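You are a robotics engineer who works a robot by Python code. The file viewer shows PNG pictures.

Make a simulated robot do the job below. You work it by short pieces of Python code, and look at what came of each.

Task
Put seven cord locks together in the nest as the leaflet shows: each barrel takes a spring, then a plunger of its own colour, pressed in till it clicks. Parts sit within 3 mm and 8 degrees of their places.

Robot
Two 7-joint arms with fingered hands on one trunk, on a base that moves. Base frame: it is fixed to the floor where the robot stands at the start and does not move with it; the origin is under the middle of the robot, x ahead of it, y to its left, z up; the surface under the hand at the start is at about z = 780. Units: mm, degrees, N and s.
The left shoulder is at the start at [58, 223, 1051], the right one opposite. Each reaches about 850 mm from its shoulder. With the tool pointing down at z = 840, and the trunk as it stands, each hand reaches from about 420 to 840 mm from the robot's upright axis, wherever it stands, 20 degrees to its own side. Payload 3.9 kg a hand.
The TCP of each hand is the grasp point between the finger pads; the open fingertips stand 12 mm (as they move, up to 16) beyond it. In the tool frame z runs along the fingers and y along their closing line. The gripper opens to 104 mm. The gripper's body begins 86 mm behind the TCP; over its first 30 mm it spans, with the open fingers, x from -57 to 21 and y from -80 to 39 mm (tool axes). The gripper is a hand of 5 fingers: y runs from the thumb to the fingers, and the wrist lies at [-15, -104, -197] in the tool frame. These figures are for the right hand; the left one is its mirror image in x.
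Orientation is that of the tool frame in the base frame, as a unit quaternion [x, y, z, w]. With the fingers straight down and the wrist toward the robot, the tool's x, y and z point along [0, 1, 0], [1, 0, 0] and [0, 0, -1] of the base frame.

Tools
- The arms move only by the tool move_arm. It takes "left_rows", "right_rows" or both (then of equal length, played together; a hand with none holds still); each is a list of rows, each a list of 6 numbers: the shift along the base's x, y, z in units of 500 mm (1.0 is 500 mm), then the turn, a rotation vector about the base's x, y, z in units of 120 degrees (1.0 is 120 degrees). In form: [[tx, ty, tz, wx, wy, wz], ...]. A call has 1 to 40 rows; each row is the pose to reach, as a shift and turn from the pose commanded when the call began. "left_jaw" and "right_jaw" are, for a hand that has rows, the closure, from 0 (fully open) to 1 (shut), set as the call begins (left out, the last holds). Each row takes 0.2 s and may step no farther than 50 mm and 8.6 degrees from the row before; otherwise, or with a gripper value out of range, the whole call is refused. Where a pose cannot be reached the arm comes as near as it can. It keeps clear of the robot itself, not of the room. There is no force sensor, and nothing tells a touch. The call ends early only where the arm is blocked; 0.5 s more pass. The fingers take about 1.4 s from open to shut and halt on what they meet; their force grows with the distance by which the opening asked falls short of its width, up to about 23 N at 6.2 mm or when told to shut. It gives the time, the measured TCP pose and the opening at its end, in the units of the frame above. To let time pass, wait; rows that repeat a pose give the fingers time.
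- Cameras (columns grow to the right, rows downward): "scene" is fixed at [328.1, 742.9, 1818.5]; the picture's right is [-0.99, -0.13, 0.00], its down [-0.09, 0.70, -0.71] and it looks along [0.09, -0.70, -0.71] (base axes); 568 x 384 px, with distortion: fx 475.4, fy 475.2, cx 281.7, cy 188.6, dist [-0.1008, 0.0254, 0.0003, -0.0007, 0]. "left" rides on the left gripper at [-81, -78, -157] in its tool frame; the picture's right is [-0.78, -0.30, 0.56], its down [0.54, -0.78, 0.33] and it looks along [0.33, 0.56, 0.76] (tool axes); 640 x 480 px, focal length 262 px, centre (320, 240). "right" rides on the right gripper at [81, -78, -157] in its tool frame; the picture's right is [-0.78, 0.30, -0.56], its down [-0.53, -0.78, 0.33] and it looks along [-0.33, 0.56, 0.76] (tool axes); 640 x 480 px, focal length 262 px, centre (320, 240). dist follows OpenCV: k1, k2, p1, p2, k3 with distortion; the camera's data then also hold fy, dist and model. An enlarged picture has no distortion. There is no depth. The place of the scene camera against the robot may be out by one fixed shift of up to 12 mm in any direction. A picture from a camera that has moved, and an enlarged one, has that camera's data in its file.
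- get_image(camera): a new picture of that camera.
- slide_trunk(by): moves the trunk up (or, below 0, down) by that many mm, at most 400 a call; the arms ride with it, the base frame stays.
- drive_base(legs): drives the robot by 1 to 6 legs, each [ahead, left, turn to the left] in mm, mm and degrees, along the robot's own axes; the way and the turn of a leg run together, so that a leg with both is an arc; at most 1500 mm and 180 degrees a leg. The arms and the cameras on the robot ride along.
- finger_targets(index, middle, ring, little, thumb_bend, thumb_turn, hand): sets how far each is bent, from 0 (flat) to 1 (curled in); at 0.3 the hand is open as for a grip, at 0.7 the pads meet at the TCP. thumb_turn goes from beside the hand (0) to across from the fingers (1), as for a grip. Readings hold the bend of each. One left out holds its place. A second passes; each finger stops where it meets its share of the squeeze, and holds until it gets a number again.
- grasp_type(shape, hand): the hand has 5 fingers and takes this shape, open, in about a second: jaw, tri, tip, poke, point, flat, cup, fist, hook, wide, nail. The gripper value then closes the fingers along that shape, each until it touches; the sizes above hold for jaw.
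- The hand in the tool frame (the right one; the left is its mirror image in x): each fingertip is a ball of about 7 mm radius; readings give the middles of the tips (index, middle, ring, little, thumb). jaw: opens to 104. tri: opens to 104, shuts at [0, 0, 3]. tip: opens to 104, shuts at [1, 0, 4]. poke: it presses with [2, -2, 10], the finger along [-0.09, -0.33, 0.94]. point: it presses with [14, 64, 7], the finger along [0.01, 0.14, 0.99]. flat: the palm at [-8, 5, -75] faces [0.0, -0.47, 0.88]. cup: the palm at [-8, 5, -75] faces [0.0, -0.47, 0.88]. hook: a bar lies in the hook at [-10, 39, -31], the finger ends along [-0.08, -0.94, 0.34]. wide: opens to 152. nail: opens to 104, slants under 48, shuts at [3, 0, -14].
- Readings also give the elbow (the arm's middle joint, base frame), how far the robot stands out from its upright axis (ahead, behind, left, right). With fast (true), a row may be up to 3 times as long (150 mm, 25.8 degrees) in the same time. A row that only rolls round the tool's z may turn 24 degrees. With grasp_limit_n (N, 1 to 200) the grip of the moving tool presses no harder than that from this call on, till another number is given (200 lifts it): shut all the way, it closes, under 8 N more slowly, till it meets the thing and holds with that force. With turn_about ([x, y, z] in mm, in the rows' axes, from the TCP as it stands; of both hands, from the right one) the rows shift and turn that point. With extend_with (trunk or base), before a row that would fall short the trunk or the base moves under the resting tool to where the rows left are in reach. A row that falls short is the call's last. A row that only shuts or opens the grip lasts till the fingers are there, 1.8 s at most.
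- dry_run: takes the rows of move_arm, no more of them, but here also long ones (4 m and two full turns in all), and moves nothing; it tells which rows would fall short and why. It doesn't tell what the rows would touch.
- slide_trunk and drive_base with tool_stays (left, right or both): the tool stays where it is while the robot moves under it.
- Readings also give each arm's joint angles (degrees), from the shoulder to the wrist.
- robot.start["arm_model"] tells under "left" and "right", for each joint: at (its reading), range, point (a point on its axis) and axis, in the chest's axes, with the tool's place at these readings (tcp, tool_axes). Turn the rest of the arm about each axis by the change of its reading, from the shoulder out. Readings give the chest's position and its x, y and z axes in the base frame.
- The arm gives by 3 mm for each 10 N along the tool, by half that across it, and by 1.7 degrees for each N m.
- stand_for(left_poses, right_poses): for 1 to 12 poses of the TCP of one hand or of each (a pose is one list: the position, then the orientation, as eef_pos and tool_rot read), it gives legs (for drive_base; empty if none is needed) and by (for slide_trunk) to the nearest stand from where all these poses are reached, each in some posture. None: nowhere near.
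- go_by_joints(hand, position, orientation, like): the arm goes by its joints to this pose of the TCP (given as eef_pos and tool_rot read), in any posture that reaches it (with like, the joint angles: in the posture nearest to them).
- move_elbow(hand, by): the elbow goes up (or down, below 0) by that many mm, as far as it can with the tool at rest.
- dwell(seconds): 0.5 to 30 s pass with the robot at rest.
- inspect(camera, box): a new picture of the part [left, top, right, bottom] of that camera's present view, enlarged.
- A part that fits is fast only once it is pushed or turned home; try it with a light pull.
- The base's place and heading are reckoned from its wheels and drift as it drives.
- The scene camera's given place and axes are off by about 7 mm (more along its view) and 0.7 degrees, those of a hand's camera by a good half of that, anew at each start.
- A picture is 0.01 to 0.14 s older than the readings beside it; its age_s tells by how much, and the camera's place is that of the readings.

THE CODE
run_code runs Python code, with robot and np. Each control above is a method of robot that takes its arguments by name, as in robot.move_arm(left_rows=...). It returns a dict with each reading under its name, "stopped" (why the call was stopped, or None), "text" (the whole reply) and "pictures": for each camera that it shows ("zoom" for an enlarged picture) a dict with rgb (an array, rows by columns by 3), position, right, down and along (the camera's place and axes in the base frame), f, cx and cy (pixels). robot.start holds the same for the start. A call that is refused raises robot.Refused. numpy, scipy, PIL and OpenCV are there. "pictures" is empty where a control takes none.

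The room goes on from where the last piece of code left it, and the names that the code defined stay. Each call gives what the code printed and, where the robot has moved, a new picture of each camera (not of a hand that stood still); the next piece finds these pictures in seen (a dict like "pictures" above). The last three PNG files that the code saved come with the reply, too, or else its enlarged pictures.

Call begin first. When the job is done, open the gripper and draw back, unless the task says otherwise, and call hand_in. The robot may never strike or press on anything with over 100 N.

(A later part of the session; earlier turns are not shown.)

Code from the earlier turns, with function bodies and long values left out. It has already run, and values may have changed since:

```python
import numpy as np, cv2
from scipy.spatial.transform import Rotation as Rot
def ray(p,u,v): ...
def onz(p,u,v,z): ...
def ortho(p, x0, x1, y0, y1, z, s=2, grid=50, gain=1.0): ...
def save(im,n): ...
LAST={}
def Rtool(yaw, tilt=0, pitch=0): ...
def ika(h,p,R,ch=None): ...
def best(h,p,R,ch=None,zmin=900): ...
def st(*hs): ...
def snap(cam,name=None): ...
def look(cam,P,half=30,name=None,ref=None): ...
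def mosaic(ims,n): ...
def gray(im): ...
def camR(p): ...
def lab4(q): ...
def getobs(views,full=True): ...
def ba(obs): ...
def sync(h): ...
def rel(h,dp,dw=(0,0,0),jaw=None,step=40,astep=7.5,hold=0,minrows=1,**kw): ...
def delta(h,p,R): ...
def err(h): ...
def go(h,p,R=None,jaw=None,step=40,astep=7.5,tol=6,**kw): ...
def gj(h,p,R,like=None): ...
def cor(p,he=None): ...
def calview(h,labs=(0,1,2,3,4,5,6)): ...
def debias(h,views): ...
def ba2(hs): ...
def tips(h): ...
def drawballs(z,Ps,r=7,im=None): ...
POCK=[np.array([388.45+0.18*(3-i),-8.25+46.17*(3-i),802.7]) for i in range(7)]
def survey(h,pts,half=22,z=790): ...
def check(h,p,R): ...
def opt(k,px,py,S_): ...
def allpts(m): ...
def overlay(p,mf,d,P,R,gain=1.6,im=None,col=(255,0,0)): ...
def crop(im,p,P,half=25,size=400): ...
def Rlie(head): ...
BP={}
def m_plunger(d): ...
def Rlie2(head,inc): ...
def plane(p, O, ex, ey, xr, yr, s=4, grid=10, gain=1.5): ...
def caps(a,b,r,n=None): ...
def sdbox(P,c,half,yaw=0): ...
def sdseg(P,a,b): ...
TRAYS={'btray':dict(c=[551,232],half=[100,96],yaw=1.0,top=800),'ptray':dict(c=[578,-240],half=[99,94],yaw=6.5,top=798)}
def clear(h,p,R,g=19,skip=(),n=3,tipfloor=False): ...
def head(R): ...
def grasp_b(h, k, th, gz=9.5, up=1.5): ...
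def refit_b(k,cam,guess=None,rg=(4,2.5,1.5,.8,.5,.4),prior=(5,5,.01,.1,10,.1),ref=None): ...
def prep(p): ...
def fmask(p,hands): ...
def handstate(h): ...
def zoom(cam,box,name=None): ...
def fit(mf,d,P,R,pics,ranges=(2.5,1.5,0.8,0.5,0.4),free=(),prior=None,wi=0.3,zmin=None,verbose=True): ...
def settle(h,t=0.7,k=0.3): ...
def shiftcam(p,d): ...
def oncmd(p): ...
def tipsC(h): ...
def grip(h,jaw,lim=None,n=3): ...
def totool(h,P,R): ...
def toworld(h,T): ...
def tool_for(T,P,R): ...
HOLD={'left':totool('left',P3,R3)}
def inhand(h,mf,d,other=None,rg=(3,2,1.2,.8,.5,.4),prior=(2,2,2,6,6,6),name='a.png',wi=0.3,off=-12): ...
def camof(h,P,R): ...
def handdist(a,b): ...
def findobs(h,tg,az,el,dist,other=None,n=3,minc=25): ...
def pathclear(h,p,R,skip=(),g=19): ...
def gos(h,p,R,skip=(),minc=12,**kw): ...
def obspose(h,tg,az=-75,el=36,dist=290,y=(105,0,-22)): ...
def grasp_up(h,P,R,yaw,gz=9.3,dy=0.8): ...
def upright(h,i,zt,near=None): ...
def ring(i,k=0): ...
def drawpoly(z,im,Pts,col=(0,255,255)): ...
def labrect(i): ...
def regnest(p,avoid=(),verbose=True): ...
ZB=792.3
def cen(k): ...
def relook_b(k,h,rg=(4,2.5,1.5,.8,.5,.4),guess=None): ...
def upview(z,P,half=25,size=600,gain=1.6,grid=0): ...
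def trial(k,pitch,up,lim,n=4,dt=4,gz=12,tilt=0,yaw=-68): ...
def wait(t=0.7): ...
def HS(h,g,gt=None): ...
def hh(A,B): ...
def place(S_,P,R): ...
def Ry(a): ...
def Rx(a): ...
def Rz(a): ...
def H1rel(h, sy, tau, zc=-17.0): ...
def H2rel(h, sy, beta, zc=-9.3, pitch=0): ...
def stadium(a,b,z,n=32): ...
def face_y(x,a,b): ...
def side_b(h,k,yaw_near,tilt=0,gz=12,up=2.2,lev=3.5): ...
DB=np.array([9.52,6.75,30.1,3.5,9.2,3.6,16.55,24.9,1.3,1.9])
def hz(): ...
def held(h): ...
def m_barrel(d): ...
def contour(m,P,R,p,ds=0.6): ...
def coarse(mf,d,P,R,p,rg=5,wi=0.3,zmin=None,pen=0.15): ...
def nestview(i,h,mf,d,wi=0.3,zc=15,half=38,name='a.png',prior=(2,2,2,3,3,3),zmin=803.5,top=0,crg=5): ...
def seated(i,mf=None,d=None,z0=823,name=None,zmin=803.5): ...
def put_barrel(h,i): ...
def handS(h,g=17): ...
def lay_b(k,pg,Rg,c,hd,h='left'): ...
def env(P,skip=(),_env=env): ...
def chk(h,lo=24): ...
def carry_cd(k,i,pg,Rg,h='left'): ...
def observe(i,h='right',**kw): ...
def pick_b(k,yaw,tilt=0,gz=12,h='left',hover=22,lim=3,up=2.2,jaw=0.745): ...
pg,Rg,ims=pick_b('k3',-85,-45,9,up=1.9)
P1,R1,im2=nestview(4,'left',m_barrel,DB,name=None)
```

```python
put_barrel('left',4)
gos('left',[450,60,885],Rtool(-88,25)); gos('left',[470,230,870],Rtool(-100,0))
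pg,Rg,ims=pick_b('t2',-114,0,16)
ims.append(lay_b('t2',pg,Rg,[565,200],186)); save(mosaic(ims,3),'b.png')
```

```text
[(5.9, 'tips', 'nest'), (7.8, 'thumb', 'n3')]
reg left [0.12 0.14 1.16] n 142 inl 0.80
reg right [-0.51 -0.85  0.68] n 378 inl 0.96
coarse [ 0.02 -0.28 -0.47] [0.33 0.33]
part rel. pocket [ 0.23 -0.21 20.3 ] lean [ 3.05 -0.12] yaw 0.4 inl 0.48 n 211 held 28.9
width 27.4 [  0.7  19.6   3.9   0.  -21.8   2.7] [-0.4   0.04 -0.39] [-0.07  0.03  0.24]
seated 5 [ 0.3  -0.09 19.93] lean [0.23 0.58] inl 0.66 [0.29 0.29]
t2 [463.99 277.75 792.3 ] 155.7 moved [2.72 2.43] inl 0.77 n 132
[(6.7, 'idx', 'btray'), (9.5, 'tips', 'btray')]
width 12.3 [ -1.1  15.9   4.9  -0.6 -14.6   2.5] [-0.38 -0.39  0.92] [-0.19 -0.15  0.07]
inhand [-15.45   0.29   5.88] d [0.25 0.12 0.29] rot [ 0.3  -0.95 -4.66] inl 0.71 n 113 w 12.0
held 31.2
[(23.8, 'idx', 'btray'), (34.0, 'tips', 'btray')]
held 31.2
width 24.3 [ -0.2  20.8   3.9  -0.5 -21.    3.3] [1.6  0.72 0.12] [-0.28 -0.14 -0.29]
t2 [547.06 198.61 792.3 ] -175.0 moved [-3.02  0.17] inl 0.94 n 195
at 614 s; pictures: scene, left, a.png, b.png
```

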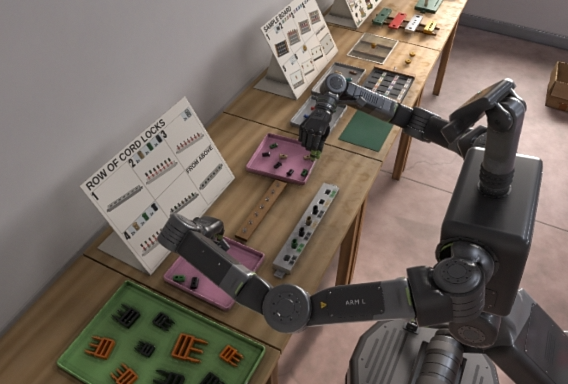

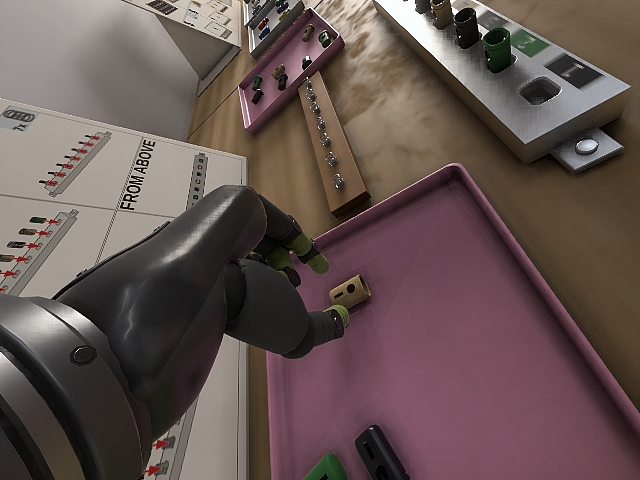

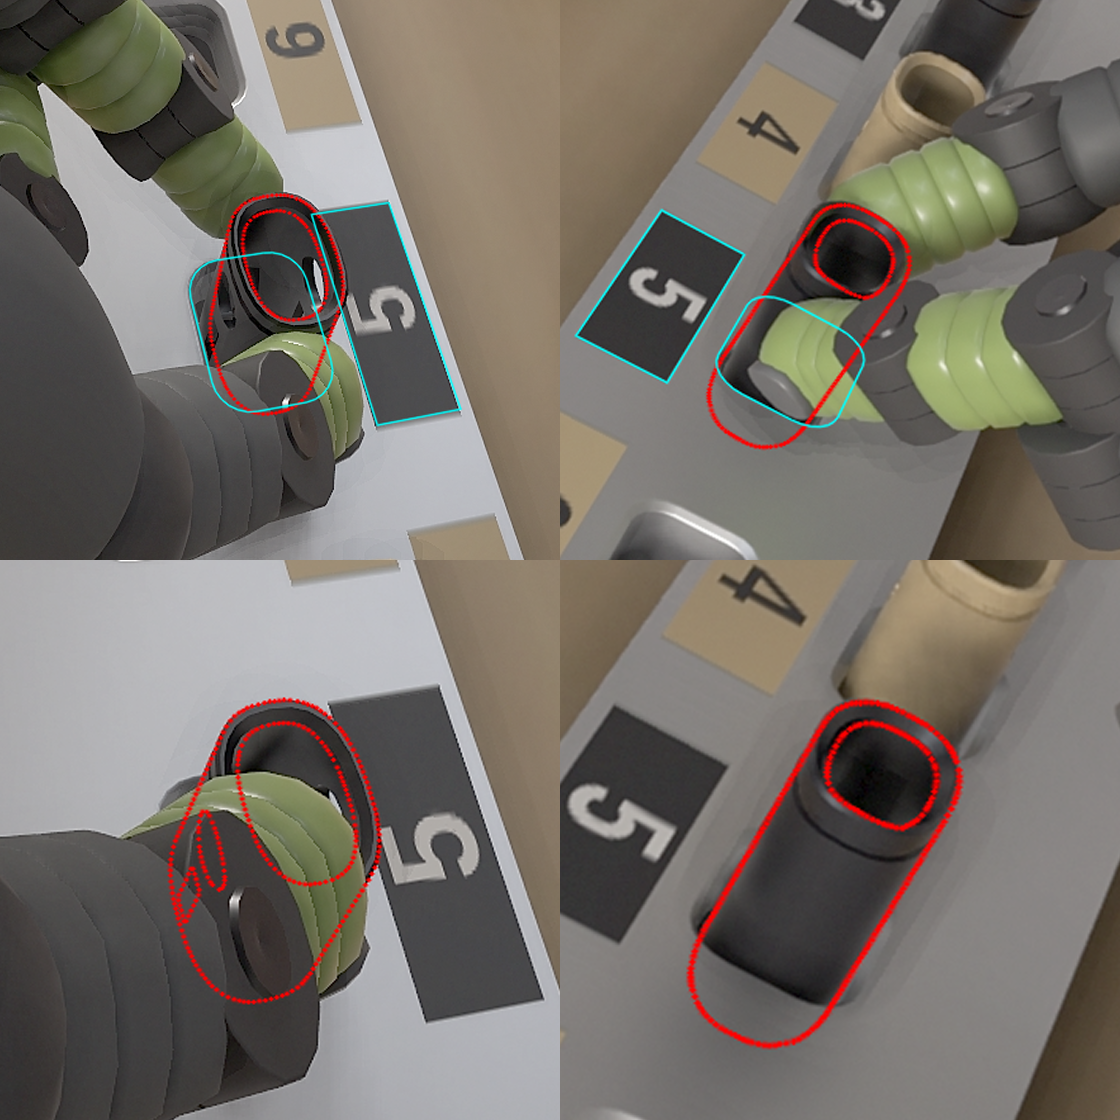

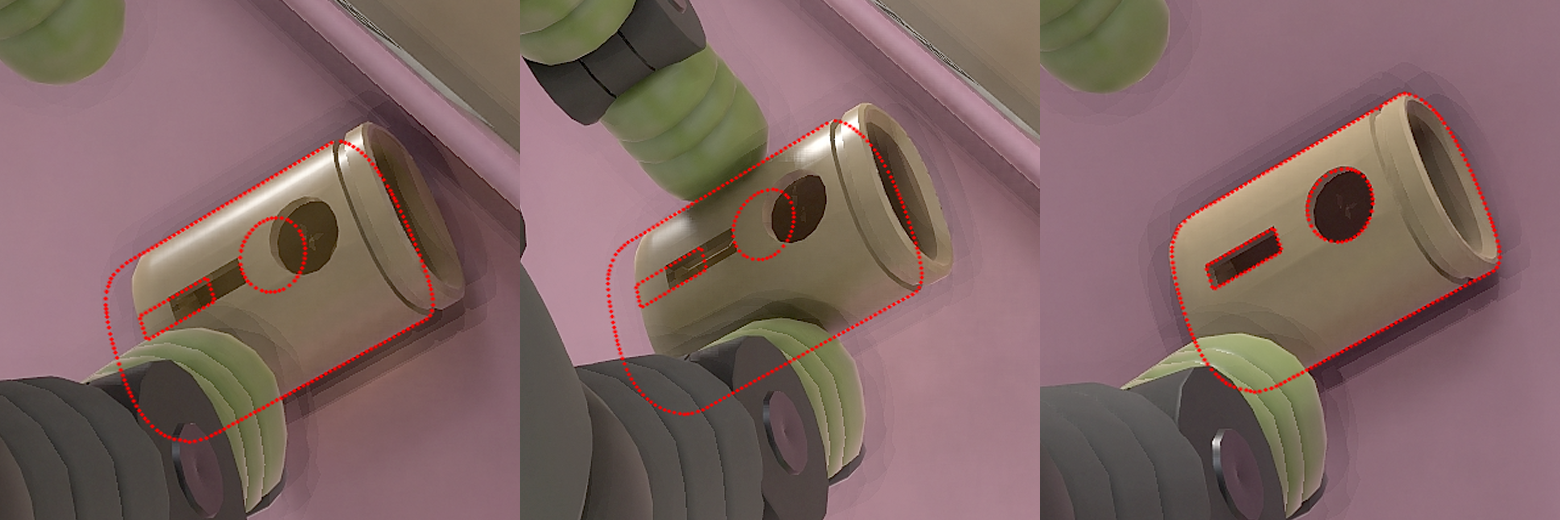

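```python
def relook_b(k,h,guess=None):
    P,R=guess or BP[k]; P=np.r_[P[:2],ZB]; R=Rlie(head(R)); c=P-R[:,2]*15
    z=oncmd(look(h,c,24,ref=cor(snap(h)))); uv,_=coarse(m_barrel,DB,P,R,z,6); P0=onz(z,*uv,ZB)
    P1,R1,_,q=fit(m_barrel,DB,P0,R,[z],prior=(5,5,.01,.1,10,.1),ranges=(1.5,1,.7,.5,.4),verbose=False)
    print(k,P1,round(head(R1),1),'moved',(P1-P)[:2],'inl %.2f n %d'%(q,fit.n)); BP[k]=(P1,Rlie(head(R1)))
    return crop(overlay(z,m_barrel,DB,P1,R1),z,c,26,520),q
def inhand(h,mf,d,rg=None,prior=(1,1,1,3,3,3),name='a.png',wi=0.3,off=-12):
    P,R=toworld(h,HOLD[h]); c=P+R[:,2]*off
    z=oncmd(look(h,c,22,ref=cor(snap(h)))); uv,_=coarse(mf,d,P,R,z,4,wi); P0=z['position']+ray(z,*uv)*np.linalg.norm(P-z['position'])
    P1,R1,_,q=fit(mf,d,P0,R,[z],prior=prior,ranges=(1.2,.8,.5,.4),wi=wi,verbose=False)
    T=totool(h,P1,R1); print('inhand',T[0],'d',T[0]-HOLD[h][0],'rot',np.degrees(Rot.from_matrix(R.T@R1).as_rotvec()),'inl %.2f n %d'%(q,fit.n))
    im=crop(overlay(z,mf,d,P1,R1),z,c,26,520)
    if name: save(im,name)
    return T,im,z
observe(5,dist=330)
pg,Rg,ims=pick_b('t2',-85,-45,9,up=1.9)
carry_cd('t2',5,pg,Rg); settle('left',0.5); st('left')
P1,R1,im2=nestview(5,'left',m_barrel,DB,name=None); save(mosaic([cv2.resize(i,(480,480)) for i in ims+im2],2),'a.png')
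```

```text
t2 [543.58 199.68 792.3 ] -175.5 moved [-3.48  1.08] inl 0.80 n 234
[(20.8, 'idx', 'btray'), (33.7, 'curl', 'table')]
width 13.0 [  0.   14.7   5.1   0.7 -17.2   3.1] [ 0.47  0.65 -0.47] [-0.01  0.11  0.28]
inhand [-6.87 -2.31 -0.46] d [ 0.53 -2.49  1.16] rot [-1.11 -1.07 -0.68] inl 0.71 n 160
held 31.9
left [ 392.9  -101.15  833.2 ] ypr [-86.35  45.1   -0.11] w 13.1 q [82.8, 0.4, -70.4, 44.5, 120.3, -88.8, -28.9] stop None
reg left [0.25 0.11 2.7 ] n 92 inl 0.99
reg right [-0.64 -1.44  1.09] n 370 inl 1.00
coarse [-2.14 -0.25 -3.64] [0.26 0.26]
part rel. pocket [-1.43 -0.28 33.39] lean [1.81 2.45] yaw 0.7 inl 0.64 n 311 held 31.9
at 632 s; pictures: scene, right, left, a.png
```

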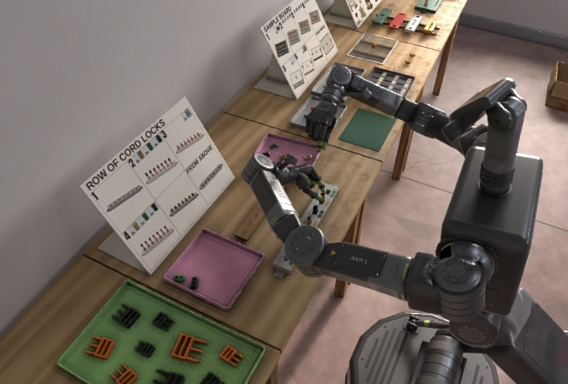

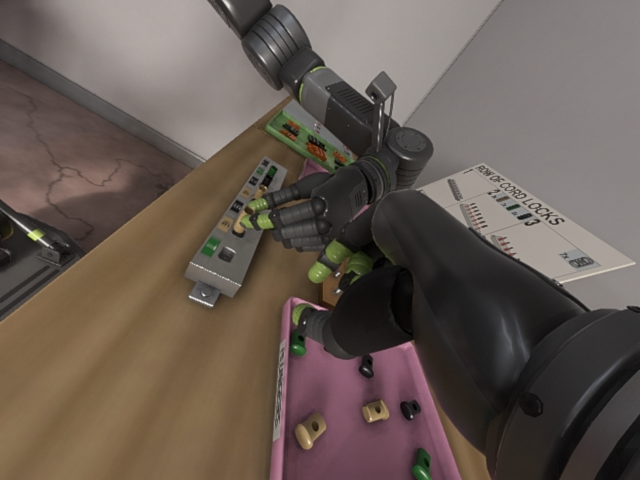

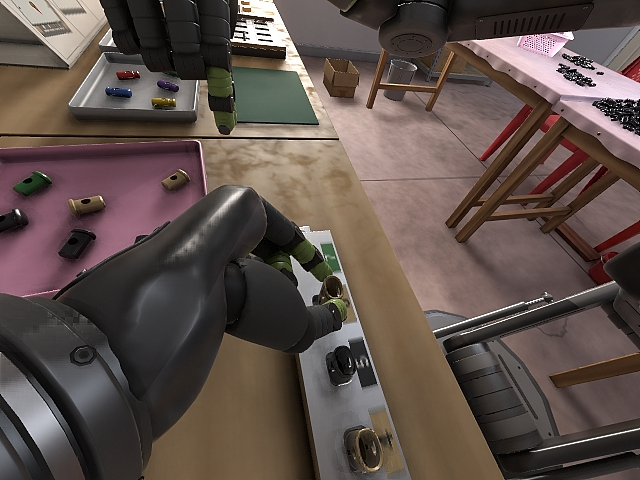

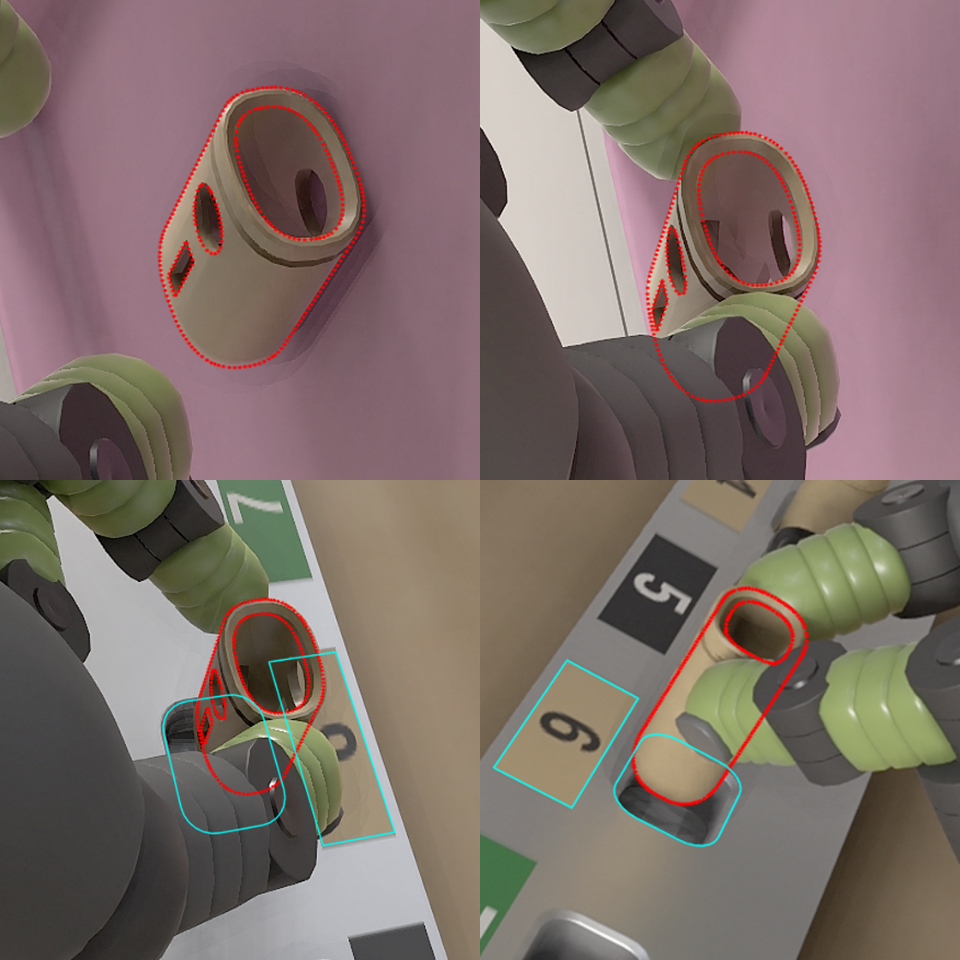

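```python
put_barrel('left',5)
gos('left',[450,40,890],Rtool(-88,25)); gos('left',[500,220,880],Rtool(-30,0))
pg,Rg,ims=pick_b('k1',24,0,11)
print(best('left',[565,200,800],Rtool(95,0)))
save(mosaic(ims,2),'b.png')
```

```text
[(6.7, 'thumb', 'n4'), (7.1, 'tips', 'n4')]
reg left [-0.42 -0.04  1.15] n 133 inl 0.98
reg right [-0.68 -1.47  1.2 ] n 370 inl 1.00
coarse [0.31 0.91 1.48] [0.2 0.2]
part rel. pocket [ 0.58  1.41 22.9 ] lean [2.74 3.43] yaw -1.1 inl 0.59 n 233 held 30.3
width 25.9 [  1.1  19.8   3.3   0.  -22.9   3.2] [0.98 1.48 0.6 ] [ 0.03  0.3  -0.09]
seated 6 [ 0.5  -0.34 20.19] lean [ 0.85 -0.53] inl 0.64 [0.25 0.25]
k1 [564.33 313.59 792.3 ] 112.9 moved [1.05 1.16] inl 0.85 n 153
[(4.2, 'idx', 'g1'), (5.7, 'tips', 'g1')]
width 14.0 [ -1.3  12.5   4.1   0.2 -17.8   2.5] [-0.87  0.32  0.32] [ 0.22  0.27 -0.09]
inhand [10.95 -1.84  6.22] d [-0.35 -2.    0.63] rot [ 0.03  0.39 -2.59] inl 0.82 n 160
held 30.7
(np.float64(18.6328475022342), array([ 106.57,    6.33, -124.08,   45.74,   90.97,  -96.37,  131.13]))
at 651 s; pictures: scene, left, a.png, b.png
```

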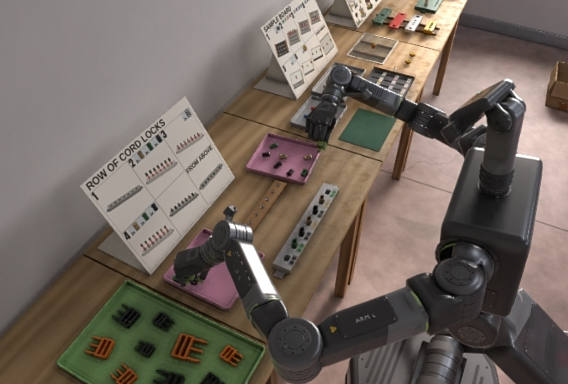

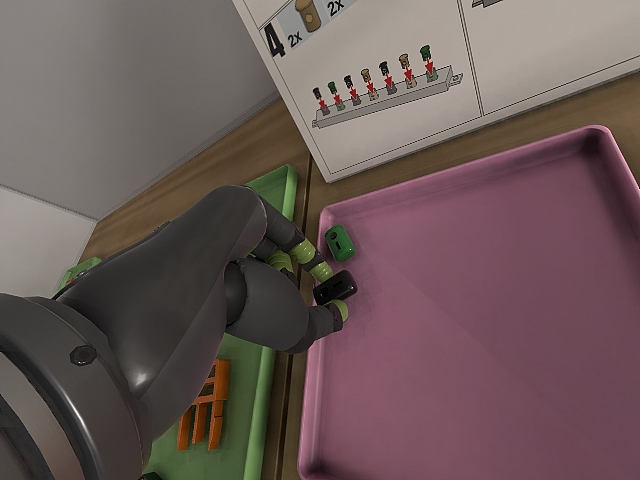

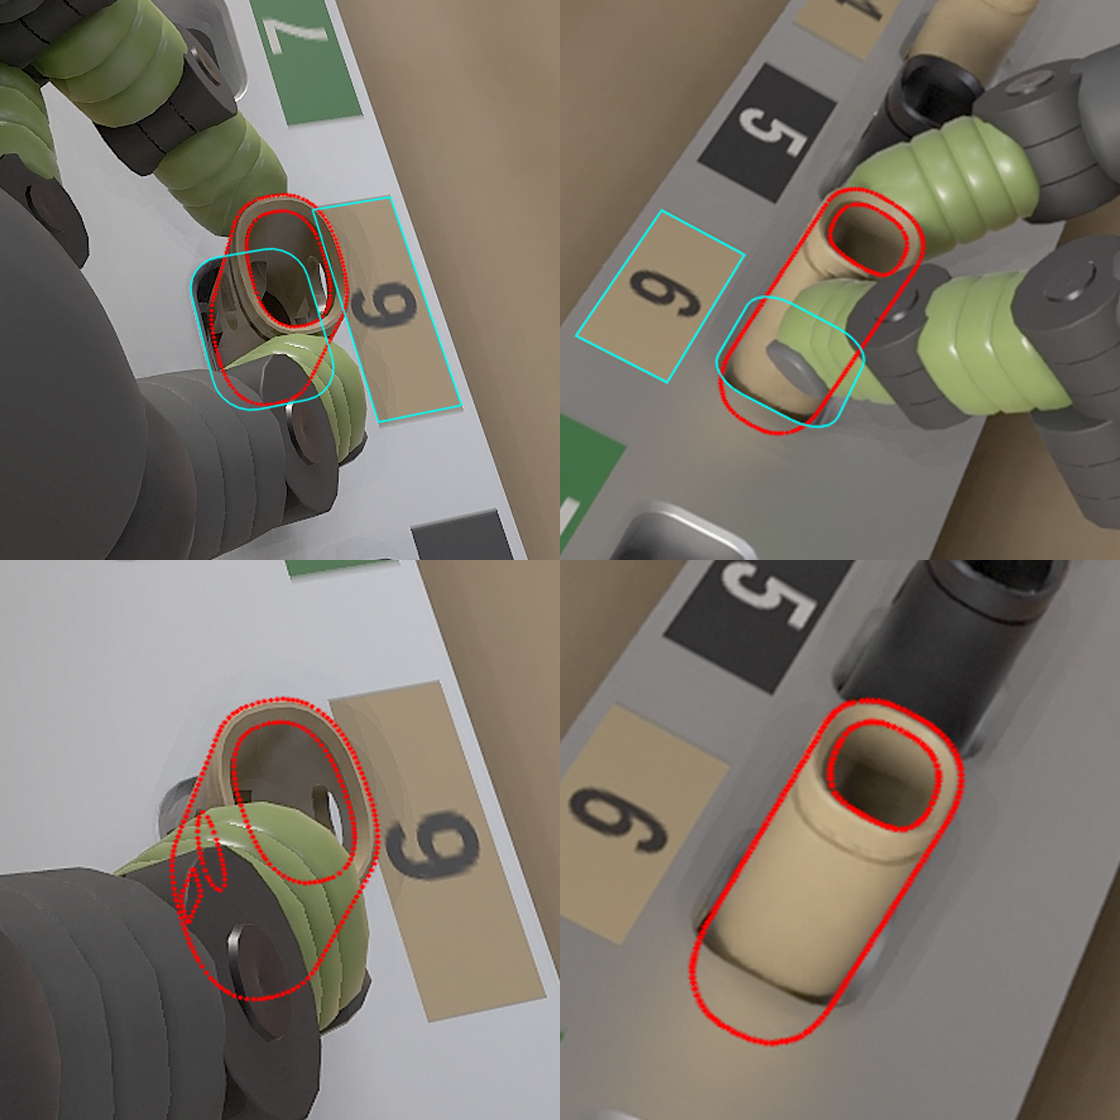

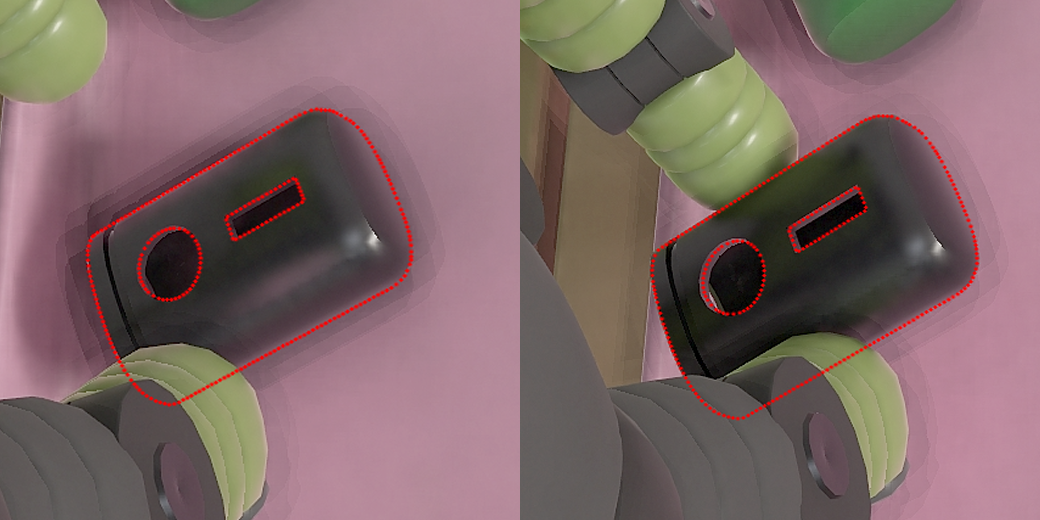

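```python
im=lay_b('k1',pg,Rg,[550,210],165); st('left')
gos('left',[540,215,850],Rtool(-10,0))
def relook_b(k,h,guess=None):
    P,R=guess or BP[k]; P=np.r_[P[:2],ZB]; R=Rlie(head(R)); c=P-R[:,2]*15
    z=oncmd(look(h,c,24,ref=cor(snap(h)))); uv,_=coarse(m_barrel,DB,P,R,z,6); d=ray(z,*uv); low=-d[2]<0.5
    P0=z['position']+d*((P-z['position'])@d) if low else onz(z,*uv,ZB)
    P1,R1,_,q=fit(m_barrel,DB,P0,R,[z],prior=(.5,.5,.4,.1,10,.1) if low else (5,5,.01,.1,10,.1),ranges=(1.5,1,.7,.5,.4),verbose=False)
    print(k,P1,round(head(R1),1),'moved',(P1-P),'inl %.2f n %d'%(q,fit.n)); BP[k]=(P1,Rlie(head(R1)))
    return crop(overlay(z,m_barrel,DB,P1,R1),z,c,26,520),q
observe(0,dist=330)
pg,Rg,ims=pick_b('k1',-105,-45,9,up=2.2)
carry_cd('k1',0,pg,Rg); settle('left',0.5); st('left')
P1,R1,im2=nestview(0,'left',m_barrel,DB,name=None); save(mosaic([cv2.resize(i,(480,480)) for i in ims+im2],2),'a.png')
```

```text
[(36.6, 'thumb', 'btray'), (37.2, 'curl', 'table')]
held 30.7
width 25.3 [  0.2  21.3   4.4  -0.4 -21.6   3.1] [ 0.38 -0.22  0.02] [ 0.09  0.24 -0.19]
k1 [535.01 211.74 792.3 ] 165.5 moved [-0.5  -2.15] inl 0.79 n 186
left [546.8  210.18 819.7 ] ypr [74.81 -0.26 -3.52] w 25.3 q [92.2, 21.5, -85.0, 71.2, 47.8, -111.8, 117.9] stop None
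k1 [534.11 211.85 790.92] 165.0 moved [-0.9   0.11 -1.38] inl 0.81 n 216
[(30.4, 'cam', 'green'), (32.6, 'curl', 'table')]
width 14.0 [  0.2  12.3   4.1   1.1 -15.8   3.2] [0.6  1.01 0.61] [ 0.05 -0.02 -0.07]
inhand [-7.22 -0.76 -0.93] d [ 0.4  -0.93  0.49] rot [-1.72 -0.59 -0.11] inl 0.73 n 151
held 28.5
left [393.81 130.54 834.  ] ypr [-86.27  44.9    0.08] w 14.1 q [88.7, 32.3, -86.4, 61.6, 137.7, -94.2, -41.7] stop None
reg left [-1.24  0.1   0.24] n 65 inl 0.98
reg right [-0.68 -0.62  1.6 ] n 172 inl 0.94
coarse [-1.09  1.72  1.26] [0.03 0.03]
part rel. pocket [-0.72  1.98 38.36] lean [1.35 0.23] yaw -1.0 inl 0.62 n 300 held 29.1
at 681 s; pictures: scene, right, left, a.png
```

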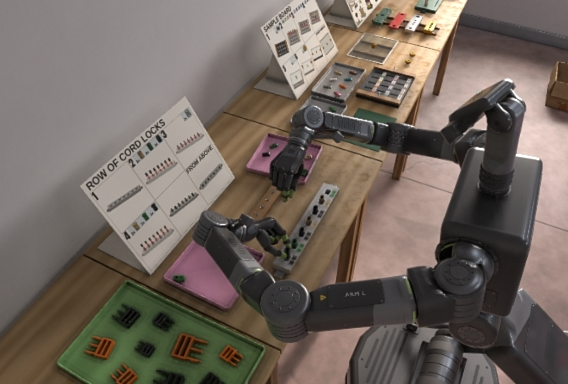

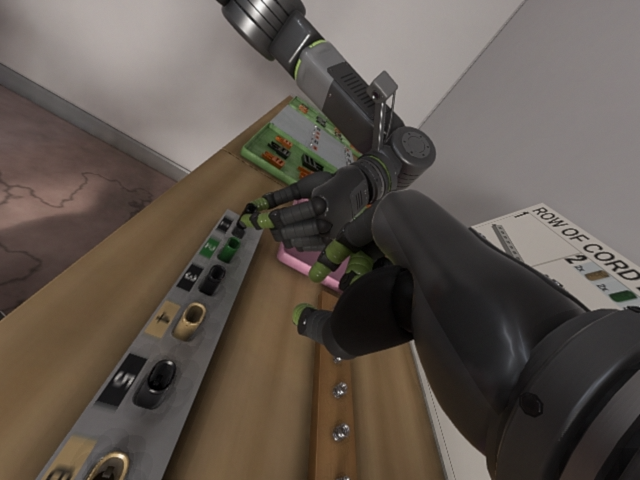

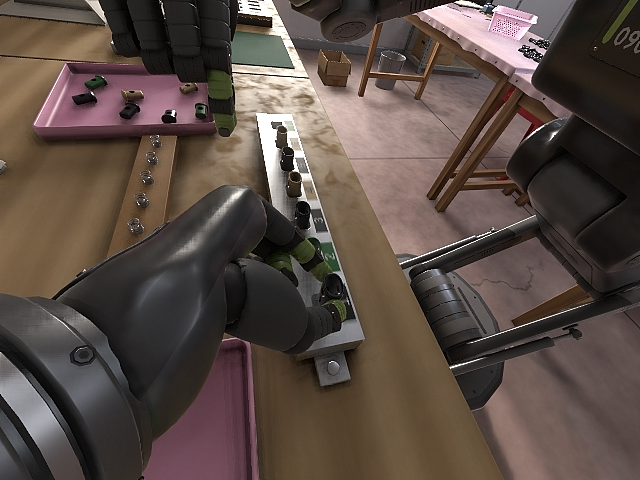

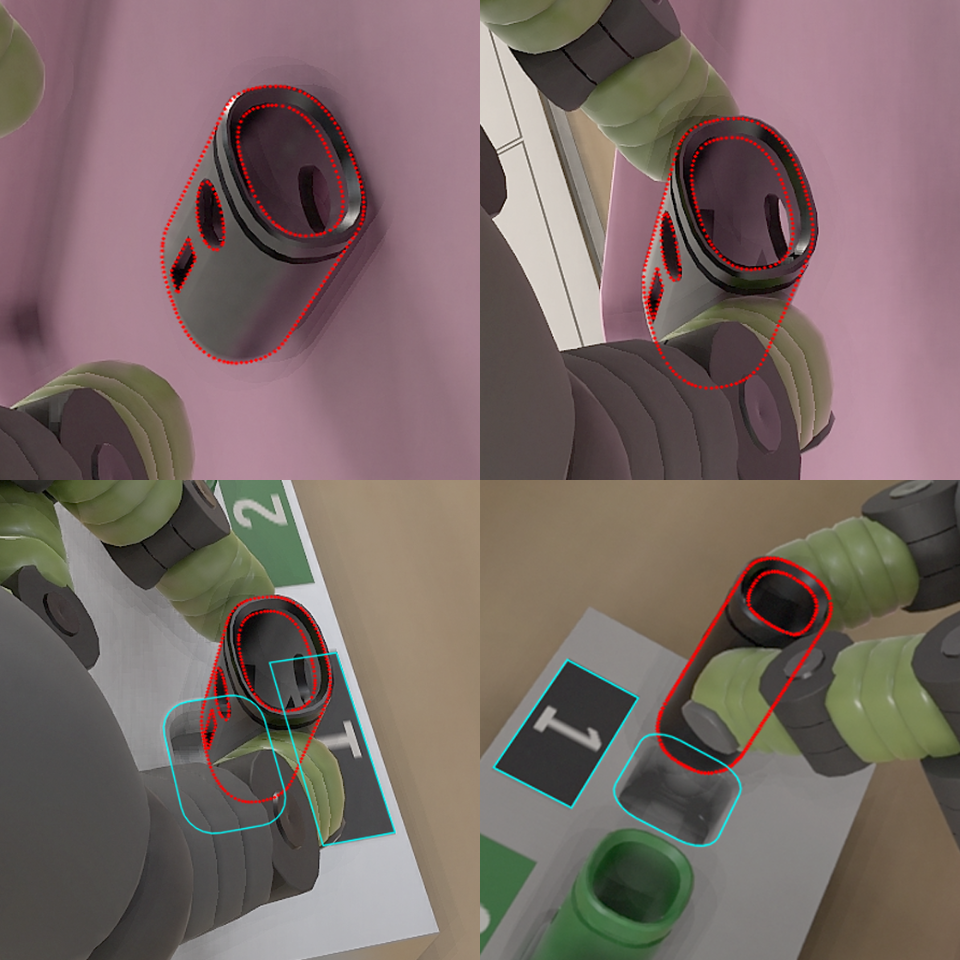

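```python
put_barrel('left',0)
gos('left',[460,170,890],Rtool(-80,20)); gos('left',[560,280,860],Rtool(0,0)); gos('left',[612,330,840],Rtool(27,0),jaw=0.62); settle('left')
im,q=relook_b('g1','left')
za=oncmd(look('left',[620,312,795],35,ref=cor(snap('left'))))
gos('left',[640,300,850],Rtool(-35,0)); settle('left')
zb=oncmd(look('left',[620,312,795],35,ref=cor(snap('left')))); print(za['position'],zb['position'])
save(mosaic([ortho(z,585,665,275,345,798,s=7,grid=5,gain=1.3) for z in(za,zb)]+[im],3),'b.png')
```

```text
[(3.3, 'tips', 'nest'), (4.0, 'idx', 'n1')]
reg left [-1.07  0.13  1.17] n 104 inl 1.00
reg right [-0.7  -0.62  1.62] n 172 inl 0.92
coarse [-0.16 -0.46  0.15] [0.06 0.06]
part rel. pocket [ 0.   -0.34 21.12] lean [1.26 0.48] yaw -0.4 inl 0.56 n 227 held 29.1
width 25.8 [ -0.3  20.3   3.9  -0.1 -21.    2.5] [-0.24 -0.47  0.51] [-0.16  0.2   0.04]
seated 1 [ 0.2  -0.16 20.  ] lean [-0.12  1.14] inl 0.69 [0.1 0.1]
g1 [627.87 314.33 792.3 ] 26.5 moved [-0.98  0.48  0.  ] inl 0.91 n 244
[578.86 225.43 996.4 ] [ 532.82  279.91 1005.73]
at 697 s; pictures: scene, left, a.png, b.png
```

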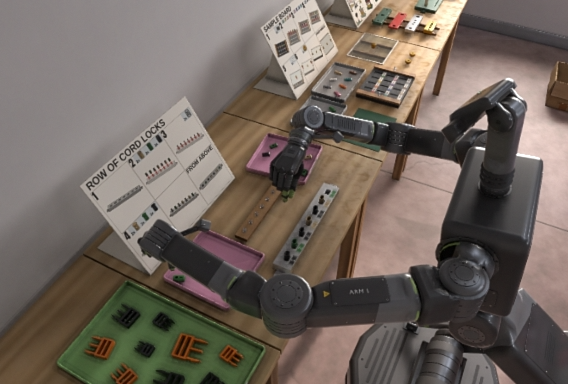

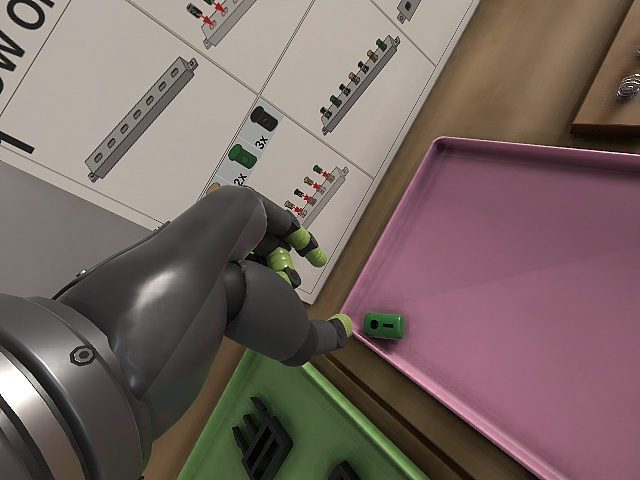

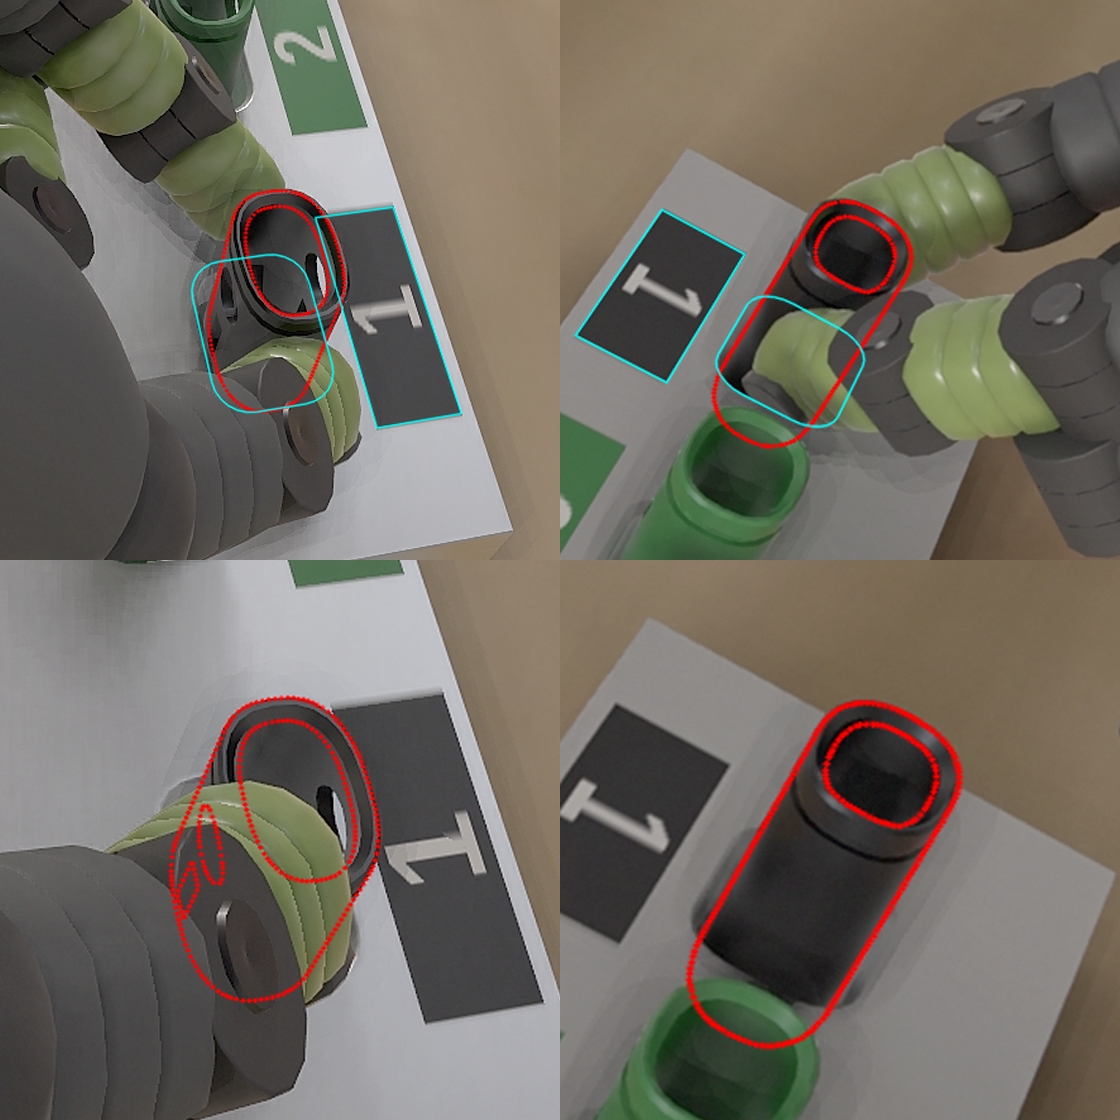

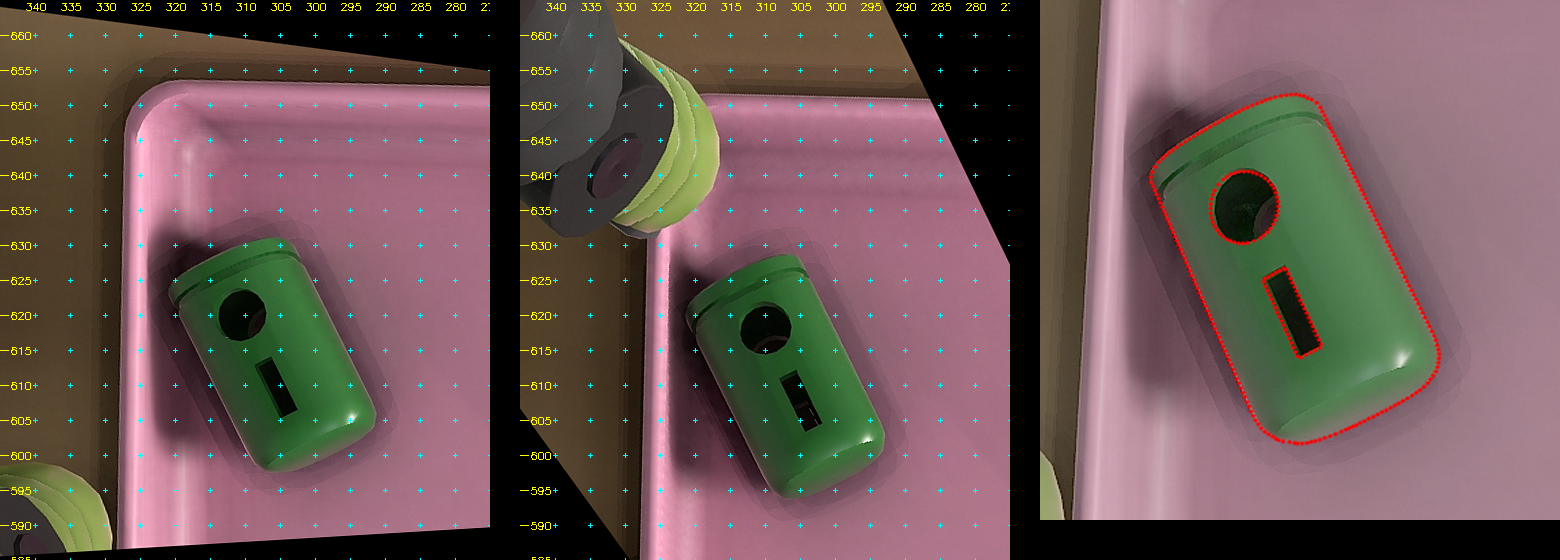

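```python
TRAYS['btray'].update(yaw=-1.0,c=[552,232.3],half=[100.3,96],top=798.5)
def end_b(k,dyaw,off,pitch,up,gap=2.0,g=25.5):
    p,R=BP[k]; Rt=Rtool(head(R)+dyaw,0)@Rx(pitch); side=np.cross(R[:,2],[0,0,1.])
    ci=p+R[:,2]*(7+gap)+side*off+[0,0,up]
    return ci-Rt@[0,g-0.8,4.0],Rt
res=[]
for dy in(-15,-8,0):
    for off in(2,3.5,5):
        for pit in(-6,-3,0,4):
            for up in(2,3):
                p,R=end_b('g1',dy,off,pit,up); th=p+R@[0,-26.3,3]; P0,R0=BP['g1']; t=R0.T@(th-P0)
                res.append((clear('left',p,R,25.5,['g1'],1)[0],dy,off,pit,up,t.round(1)))
res.sort(key=lambda x:-x[0][0])
for r_ in res[:25]: print(r_)
```

```text
((2.1, 'idx', 'btray'), -15, 5, -6, 3, array([  8.2,  -1.3, -40.1]))
((1.9, 'idx', 'btray'), -15, 5, -6, 2, array([  8.2,  -2.3, -40.1]))
((1.9, 'idx', 'btray'), -15, 5, -3, 3, array([  8.2,   1.3, -40.2]))
((1.7, 'idx', 'btray'), -8, 5, -6, 3, array([  2.1,  -1.3, -41.3]))
((1.6, 'idx', 'btray'), -8, 5, -3, 3, array([  2.1,   1.3, -41.5]))
((1.5, 'idx', 'btray'), -15, 5, 0, 3, array([  8.2,   4. , -40.3]))
((1.5, 'idx', 'btray'), -8, 5, -6, 2, array([  2.1,  -2.3, -41.3]))
((1.5, 'idx', 'btray'), -8, 5, 0, 3, array([  2.1,   4. , -41.5]))
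((1.4, 'idx', 'btray'), -8, 5, -3, 2, array([  2.1,   0.3, -41.5]))
((1.3, 'idx', 'btray'), -15, 5, -3, 2, array([  8.2,   0.3, -40.2]))
((1.3, 'idx', 'btray'), 0, 5, -6, 3, array([ -5. ,  -1.3, -41.8]))
((1.1, 'idx', 'btray'), 0, 5, -6, 2, array([ -5. ,  -2.3, -41.8]))
((1.1, 'idx', 'btray'), 0, 5, -3, 3, array([ -5. ,   1.3, -42. ]))
((1.0, 'idx', 'btray'), 0, 5, -3, 2, array([ -5. ,   0.3, -42. ]))
((1.0, 'idx', 'btray'), 0, 5, 0, 3, array([ -5.,   4., -42.]))
((0.9, 'idx', 'btray'), 0, 5, 0, 2, array([ -5.,   3., -42.]))
((0.8, 'idx', 'btray'), -15, 3.5, -6, 3, array([  9.7,  -1.3, -40.1]))
((0.8, 'idx', 'btray'), -8, 5, 0, 2, array([  2.1,   3. , -41.5]))
((0.8, 'idx', 'btray'), -8, 5, 4, 3, array([  2.1,   7.6, -41.3]))
((0.8, 'idx', 'btray'), 0, 5, 4, 3, array([ -5. ,   7.6, -41.8]))
((0.7, 'idx', 'btray'), -15, 3.5, -3, 3, array([  9.7,   1.3, -40.2]))
((0.7, 'idx', 'btray'), -15, 5, 0, 2, array([  8.2,   3. , -40.3]))
((0.7, 'idx', 'btray'), -15, 5, 4, 3, array([  8.1,   7.6, -40.1]))
((0.6, 'idx', 'btray'), -15, 3.5, -6, 2, array([  9.7,  -2.3, -40.1]))
((0.6, 'idx', 'btray'), -15, 3.5, 0, 3, array([  9.7,   4. , -40.3]))
at 697 s; pictures: none, as the robot has not moved
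```

```python
pg,Rg=end_b('g1',-6,4.5,-3,2.5)
gos('left',pg+[0,0,22],Rg,skip=['g1'],minc=4,jaw=0.663); settle('left'); im,q=relook_b('g1','left'); print(LAST['left_width'],held('left'))
pg,Rg=end_b('g1',-6,4.5,-3,2.5)
go('left',pg+[0,0,12],Rg,step=8); go('left',pg,Rg,step=2.5); wait(0.5); a=hz()['rgb']
grip('left',1.0,3); b=hz()['rgb']; HOLD['left']=totool('left',*BP['g1'])
go('left',pg+[-2,-4,4],Rg,step=2); go('left',pg+[-5,-10,20],Rg,step=6); print(held('left'))
T,im2,z=inhand('left',m_barrel,DB,name=None,prior=(2,2,2,6,6,6))
save(mosaic([im,a,b,im2],2),'a.png')
```

```text
g1 [626.38 313.2  792.3 ] 26.1 moved [-1.49 -1.13  0.  ] inl 0.93 n 204
37.3 50.1
width 24.5 [ -0.6  18.4   3.7   0.2 -19.1   2.9] [ 1.23 -0.14 -0.8 ] [0.11 0.13 0.01]
38.3
inhand [ 2.41 16.15  6.65] d [-1.13  0.99  0.64] rot [ 1.66 -0.98 -2.52] inl 0.88 n 149
at 706 s; pictures: scene, left, a.png
```

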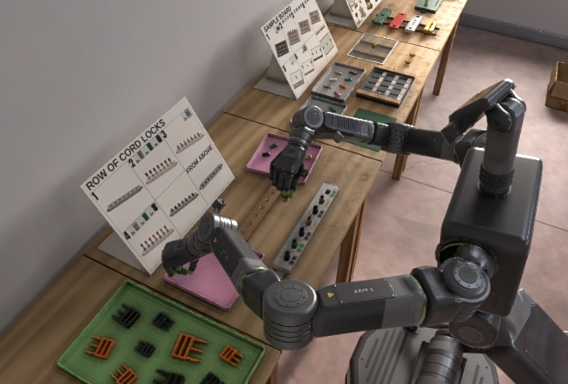

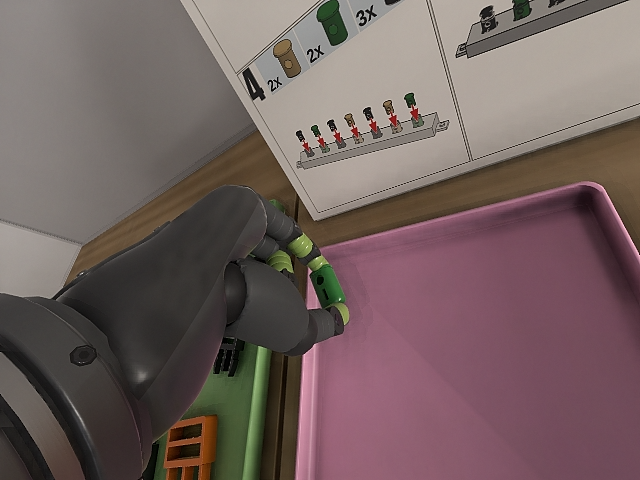

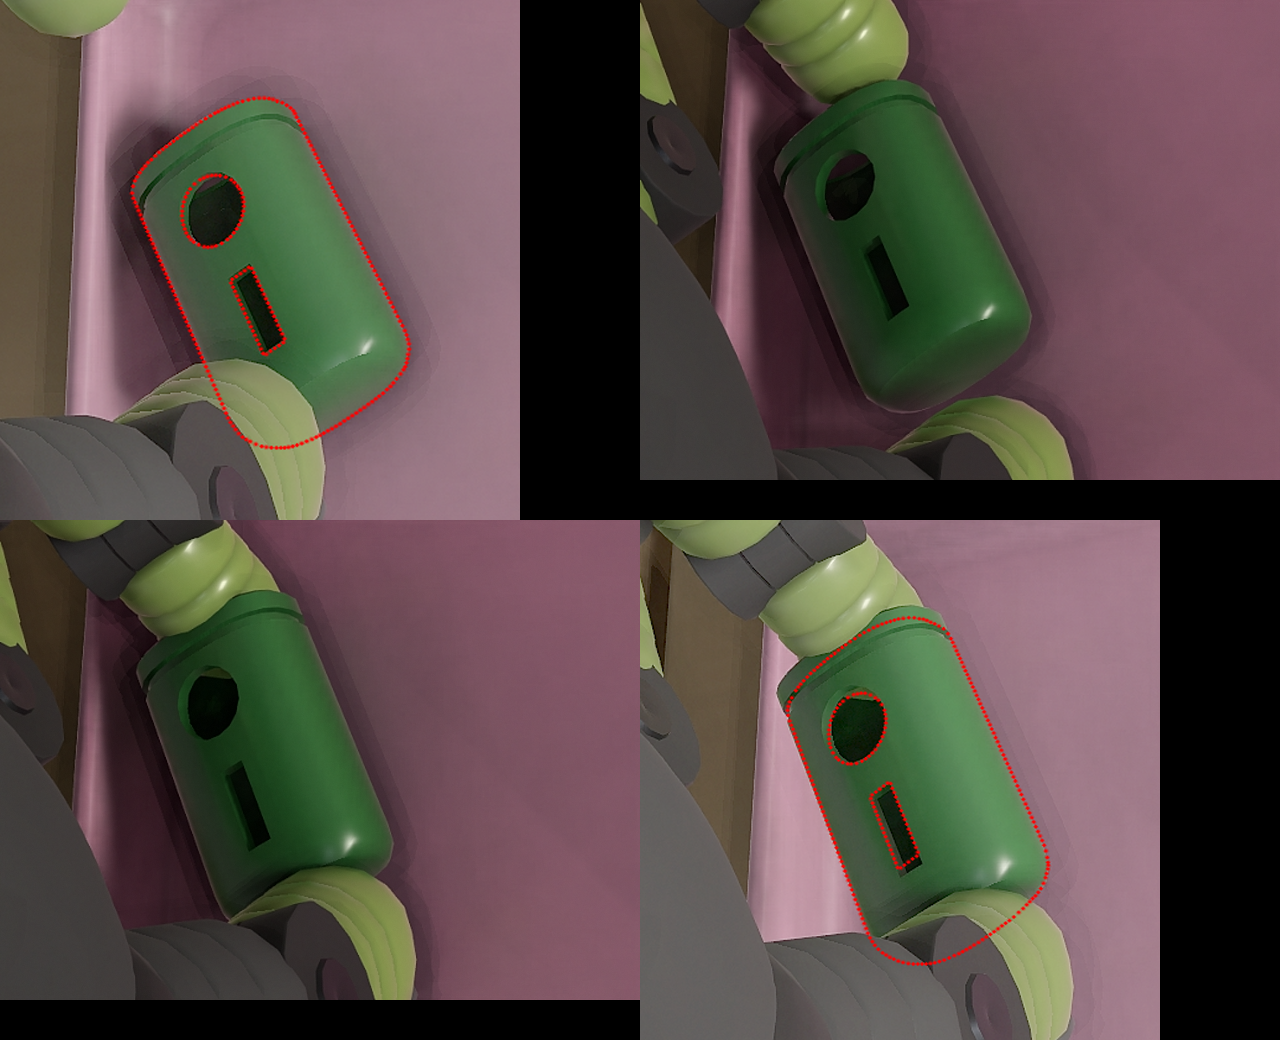

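```python
def lay_b(k,pg,Rg,c,hd,h='left',jaw=0.745):
    P0,R0=BP[k]; a=(hd-head(R0)+180)%360-180; Q=Rz(a); c=np.r_[c,ZB]; c0=P0-R0[:,2]*15
    p=c+Q@(pg-c0); R=Q@Rg; print(clear(h,p,R,21,[k],2))
    gos(h,p+[0,0,20],R,skip=[k],minc=3,step=20,astep=7); print('held',held(h)); BP[k]=(c+Q@(P0-c0),Q@R0)
    go(h,p+[0,0,0.7],R,step=4); wait(0.5); grip(h,jaw); go(h,p+[0,0,22],R,step=10); settle(h)
    im,q=relook_b(k,h); return im
gos('right',[440,-150,910],Rtool(80,0,-15))
im=lay_b('g1',pg,Rg,[510,235],-112,jaw=0.64); st('left')
pg,Rg,ims=pick_b('g1',-22,0,14)
ims.append(lay_b('g1',pg,Rg,[555,200],186)); save(mosaic([im]+ims,2),'a.png')
P,R=np.r_[POCK[6][:2]+[5,0],818],Rtool(-86,45); print(best('left',P,R,zmin=880))
Q,mg,E=ika('left',P,R); print(mg.max(),Q[mg.argmax()],E[mg.argmax()])
```

```text
[(31.7, 'idx', 'btray'), (36.9, 'curl', 'table')]
held 38.3
width 36.9 [ -1.   26.3   4.3  -0.2 -27.4   1.6] [-0.12 -0.14  0.3 ] [ 0.02  0.28 -0.05]
g1 [500.98 221.48 792.3 ] -118.5 moved [-3.4   0.39  0.  ] inl 0.83 n 216
left [507.61 236.08 819.6 ] ypr [-118.05    0.25   -3.12] w 37.0 q [94.8, 30.5, -87.3, 41.0, 125.4, -98.6, -104.9] stop None
g1 [501.17 219.72 792.3 ] -118.3 moved [ 0.19 -1.76  0.  ] inl 0.94 n 182
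[(21.7, 'thumb', 'btray'), (25.2, 'tips', 'btray')]
width 17.8 [ -0.4  13.8   3.9   0.2 -15.9   1.9] [-1.63 -1.32 -0.18] [0.13 0.11 0.17]
inhand [-13.03  -0.98   5.84] d [ 0.67 -1.14  0.24] rot [-0.33 -0.23 -2.79] inl 0.86 n 154
held 29.7
[(24.3, 'idx', 'btray'), (33.9, 'tips', 'btray')]
held 29.9
width 26.1 [ -0.1  20.4   3.5  -0.1 -20.7   3.5] [0.   0.04 0.22] [ 0.21 -0.25  0.07]
g1 [540.5  199.52 792.3 ] -176.1 moved [0.41 1.08 0.  ] inl 0.96 n 177
(np.float64(12.780325254172112), array([ 88.43, -10.22, -89.59,  28.16, 138.7 , -85.04, -37.78]))
12.780325254172112 [ 88.43 -10.22 -89.59  28.16 138.7  -85.04 -37.78] [292.03 142.62 993.29]
at 734 s; pictures: scene, right, left, a.png
```

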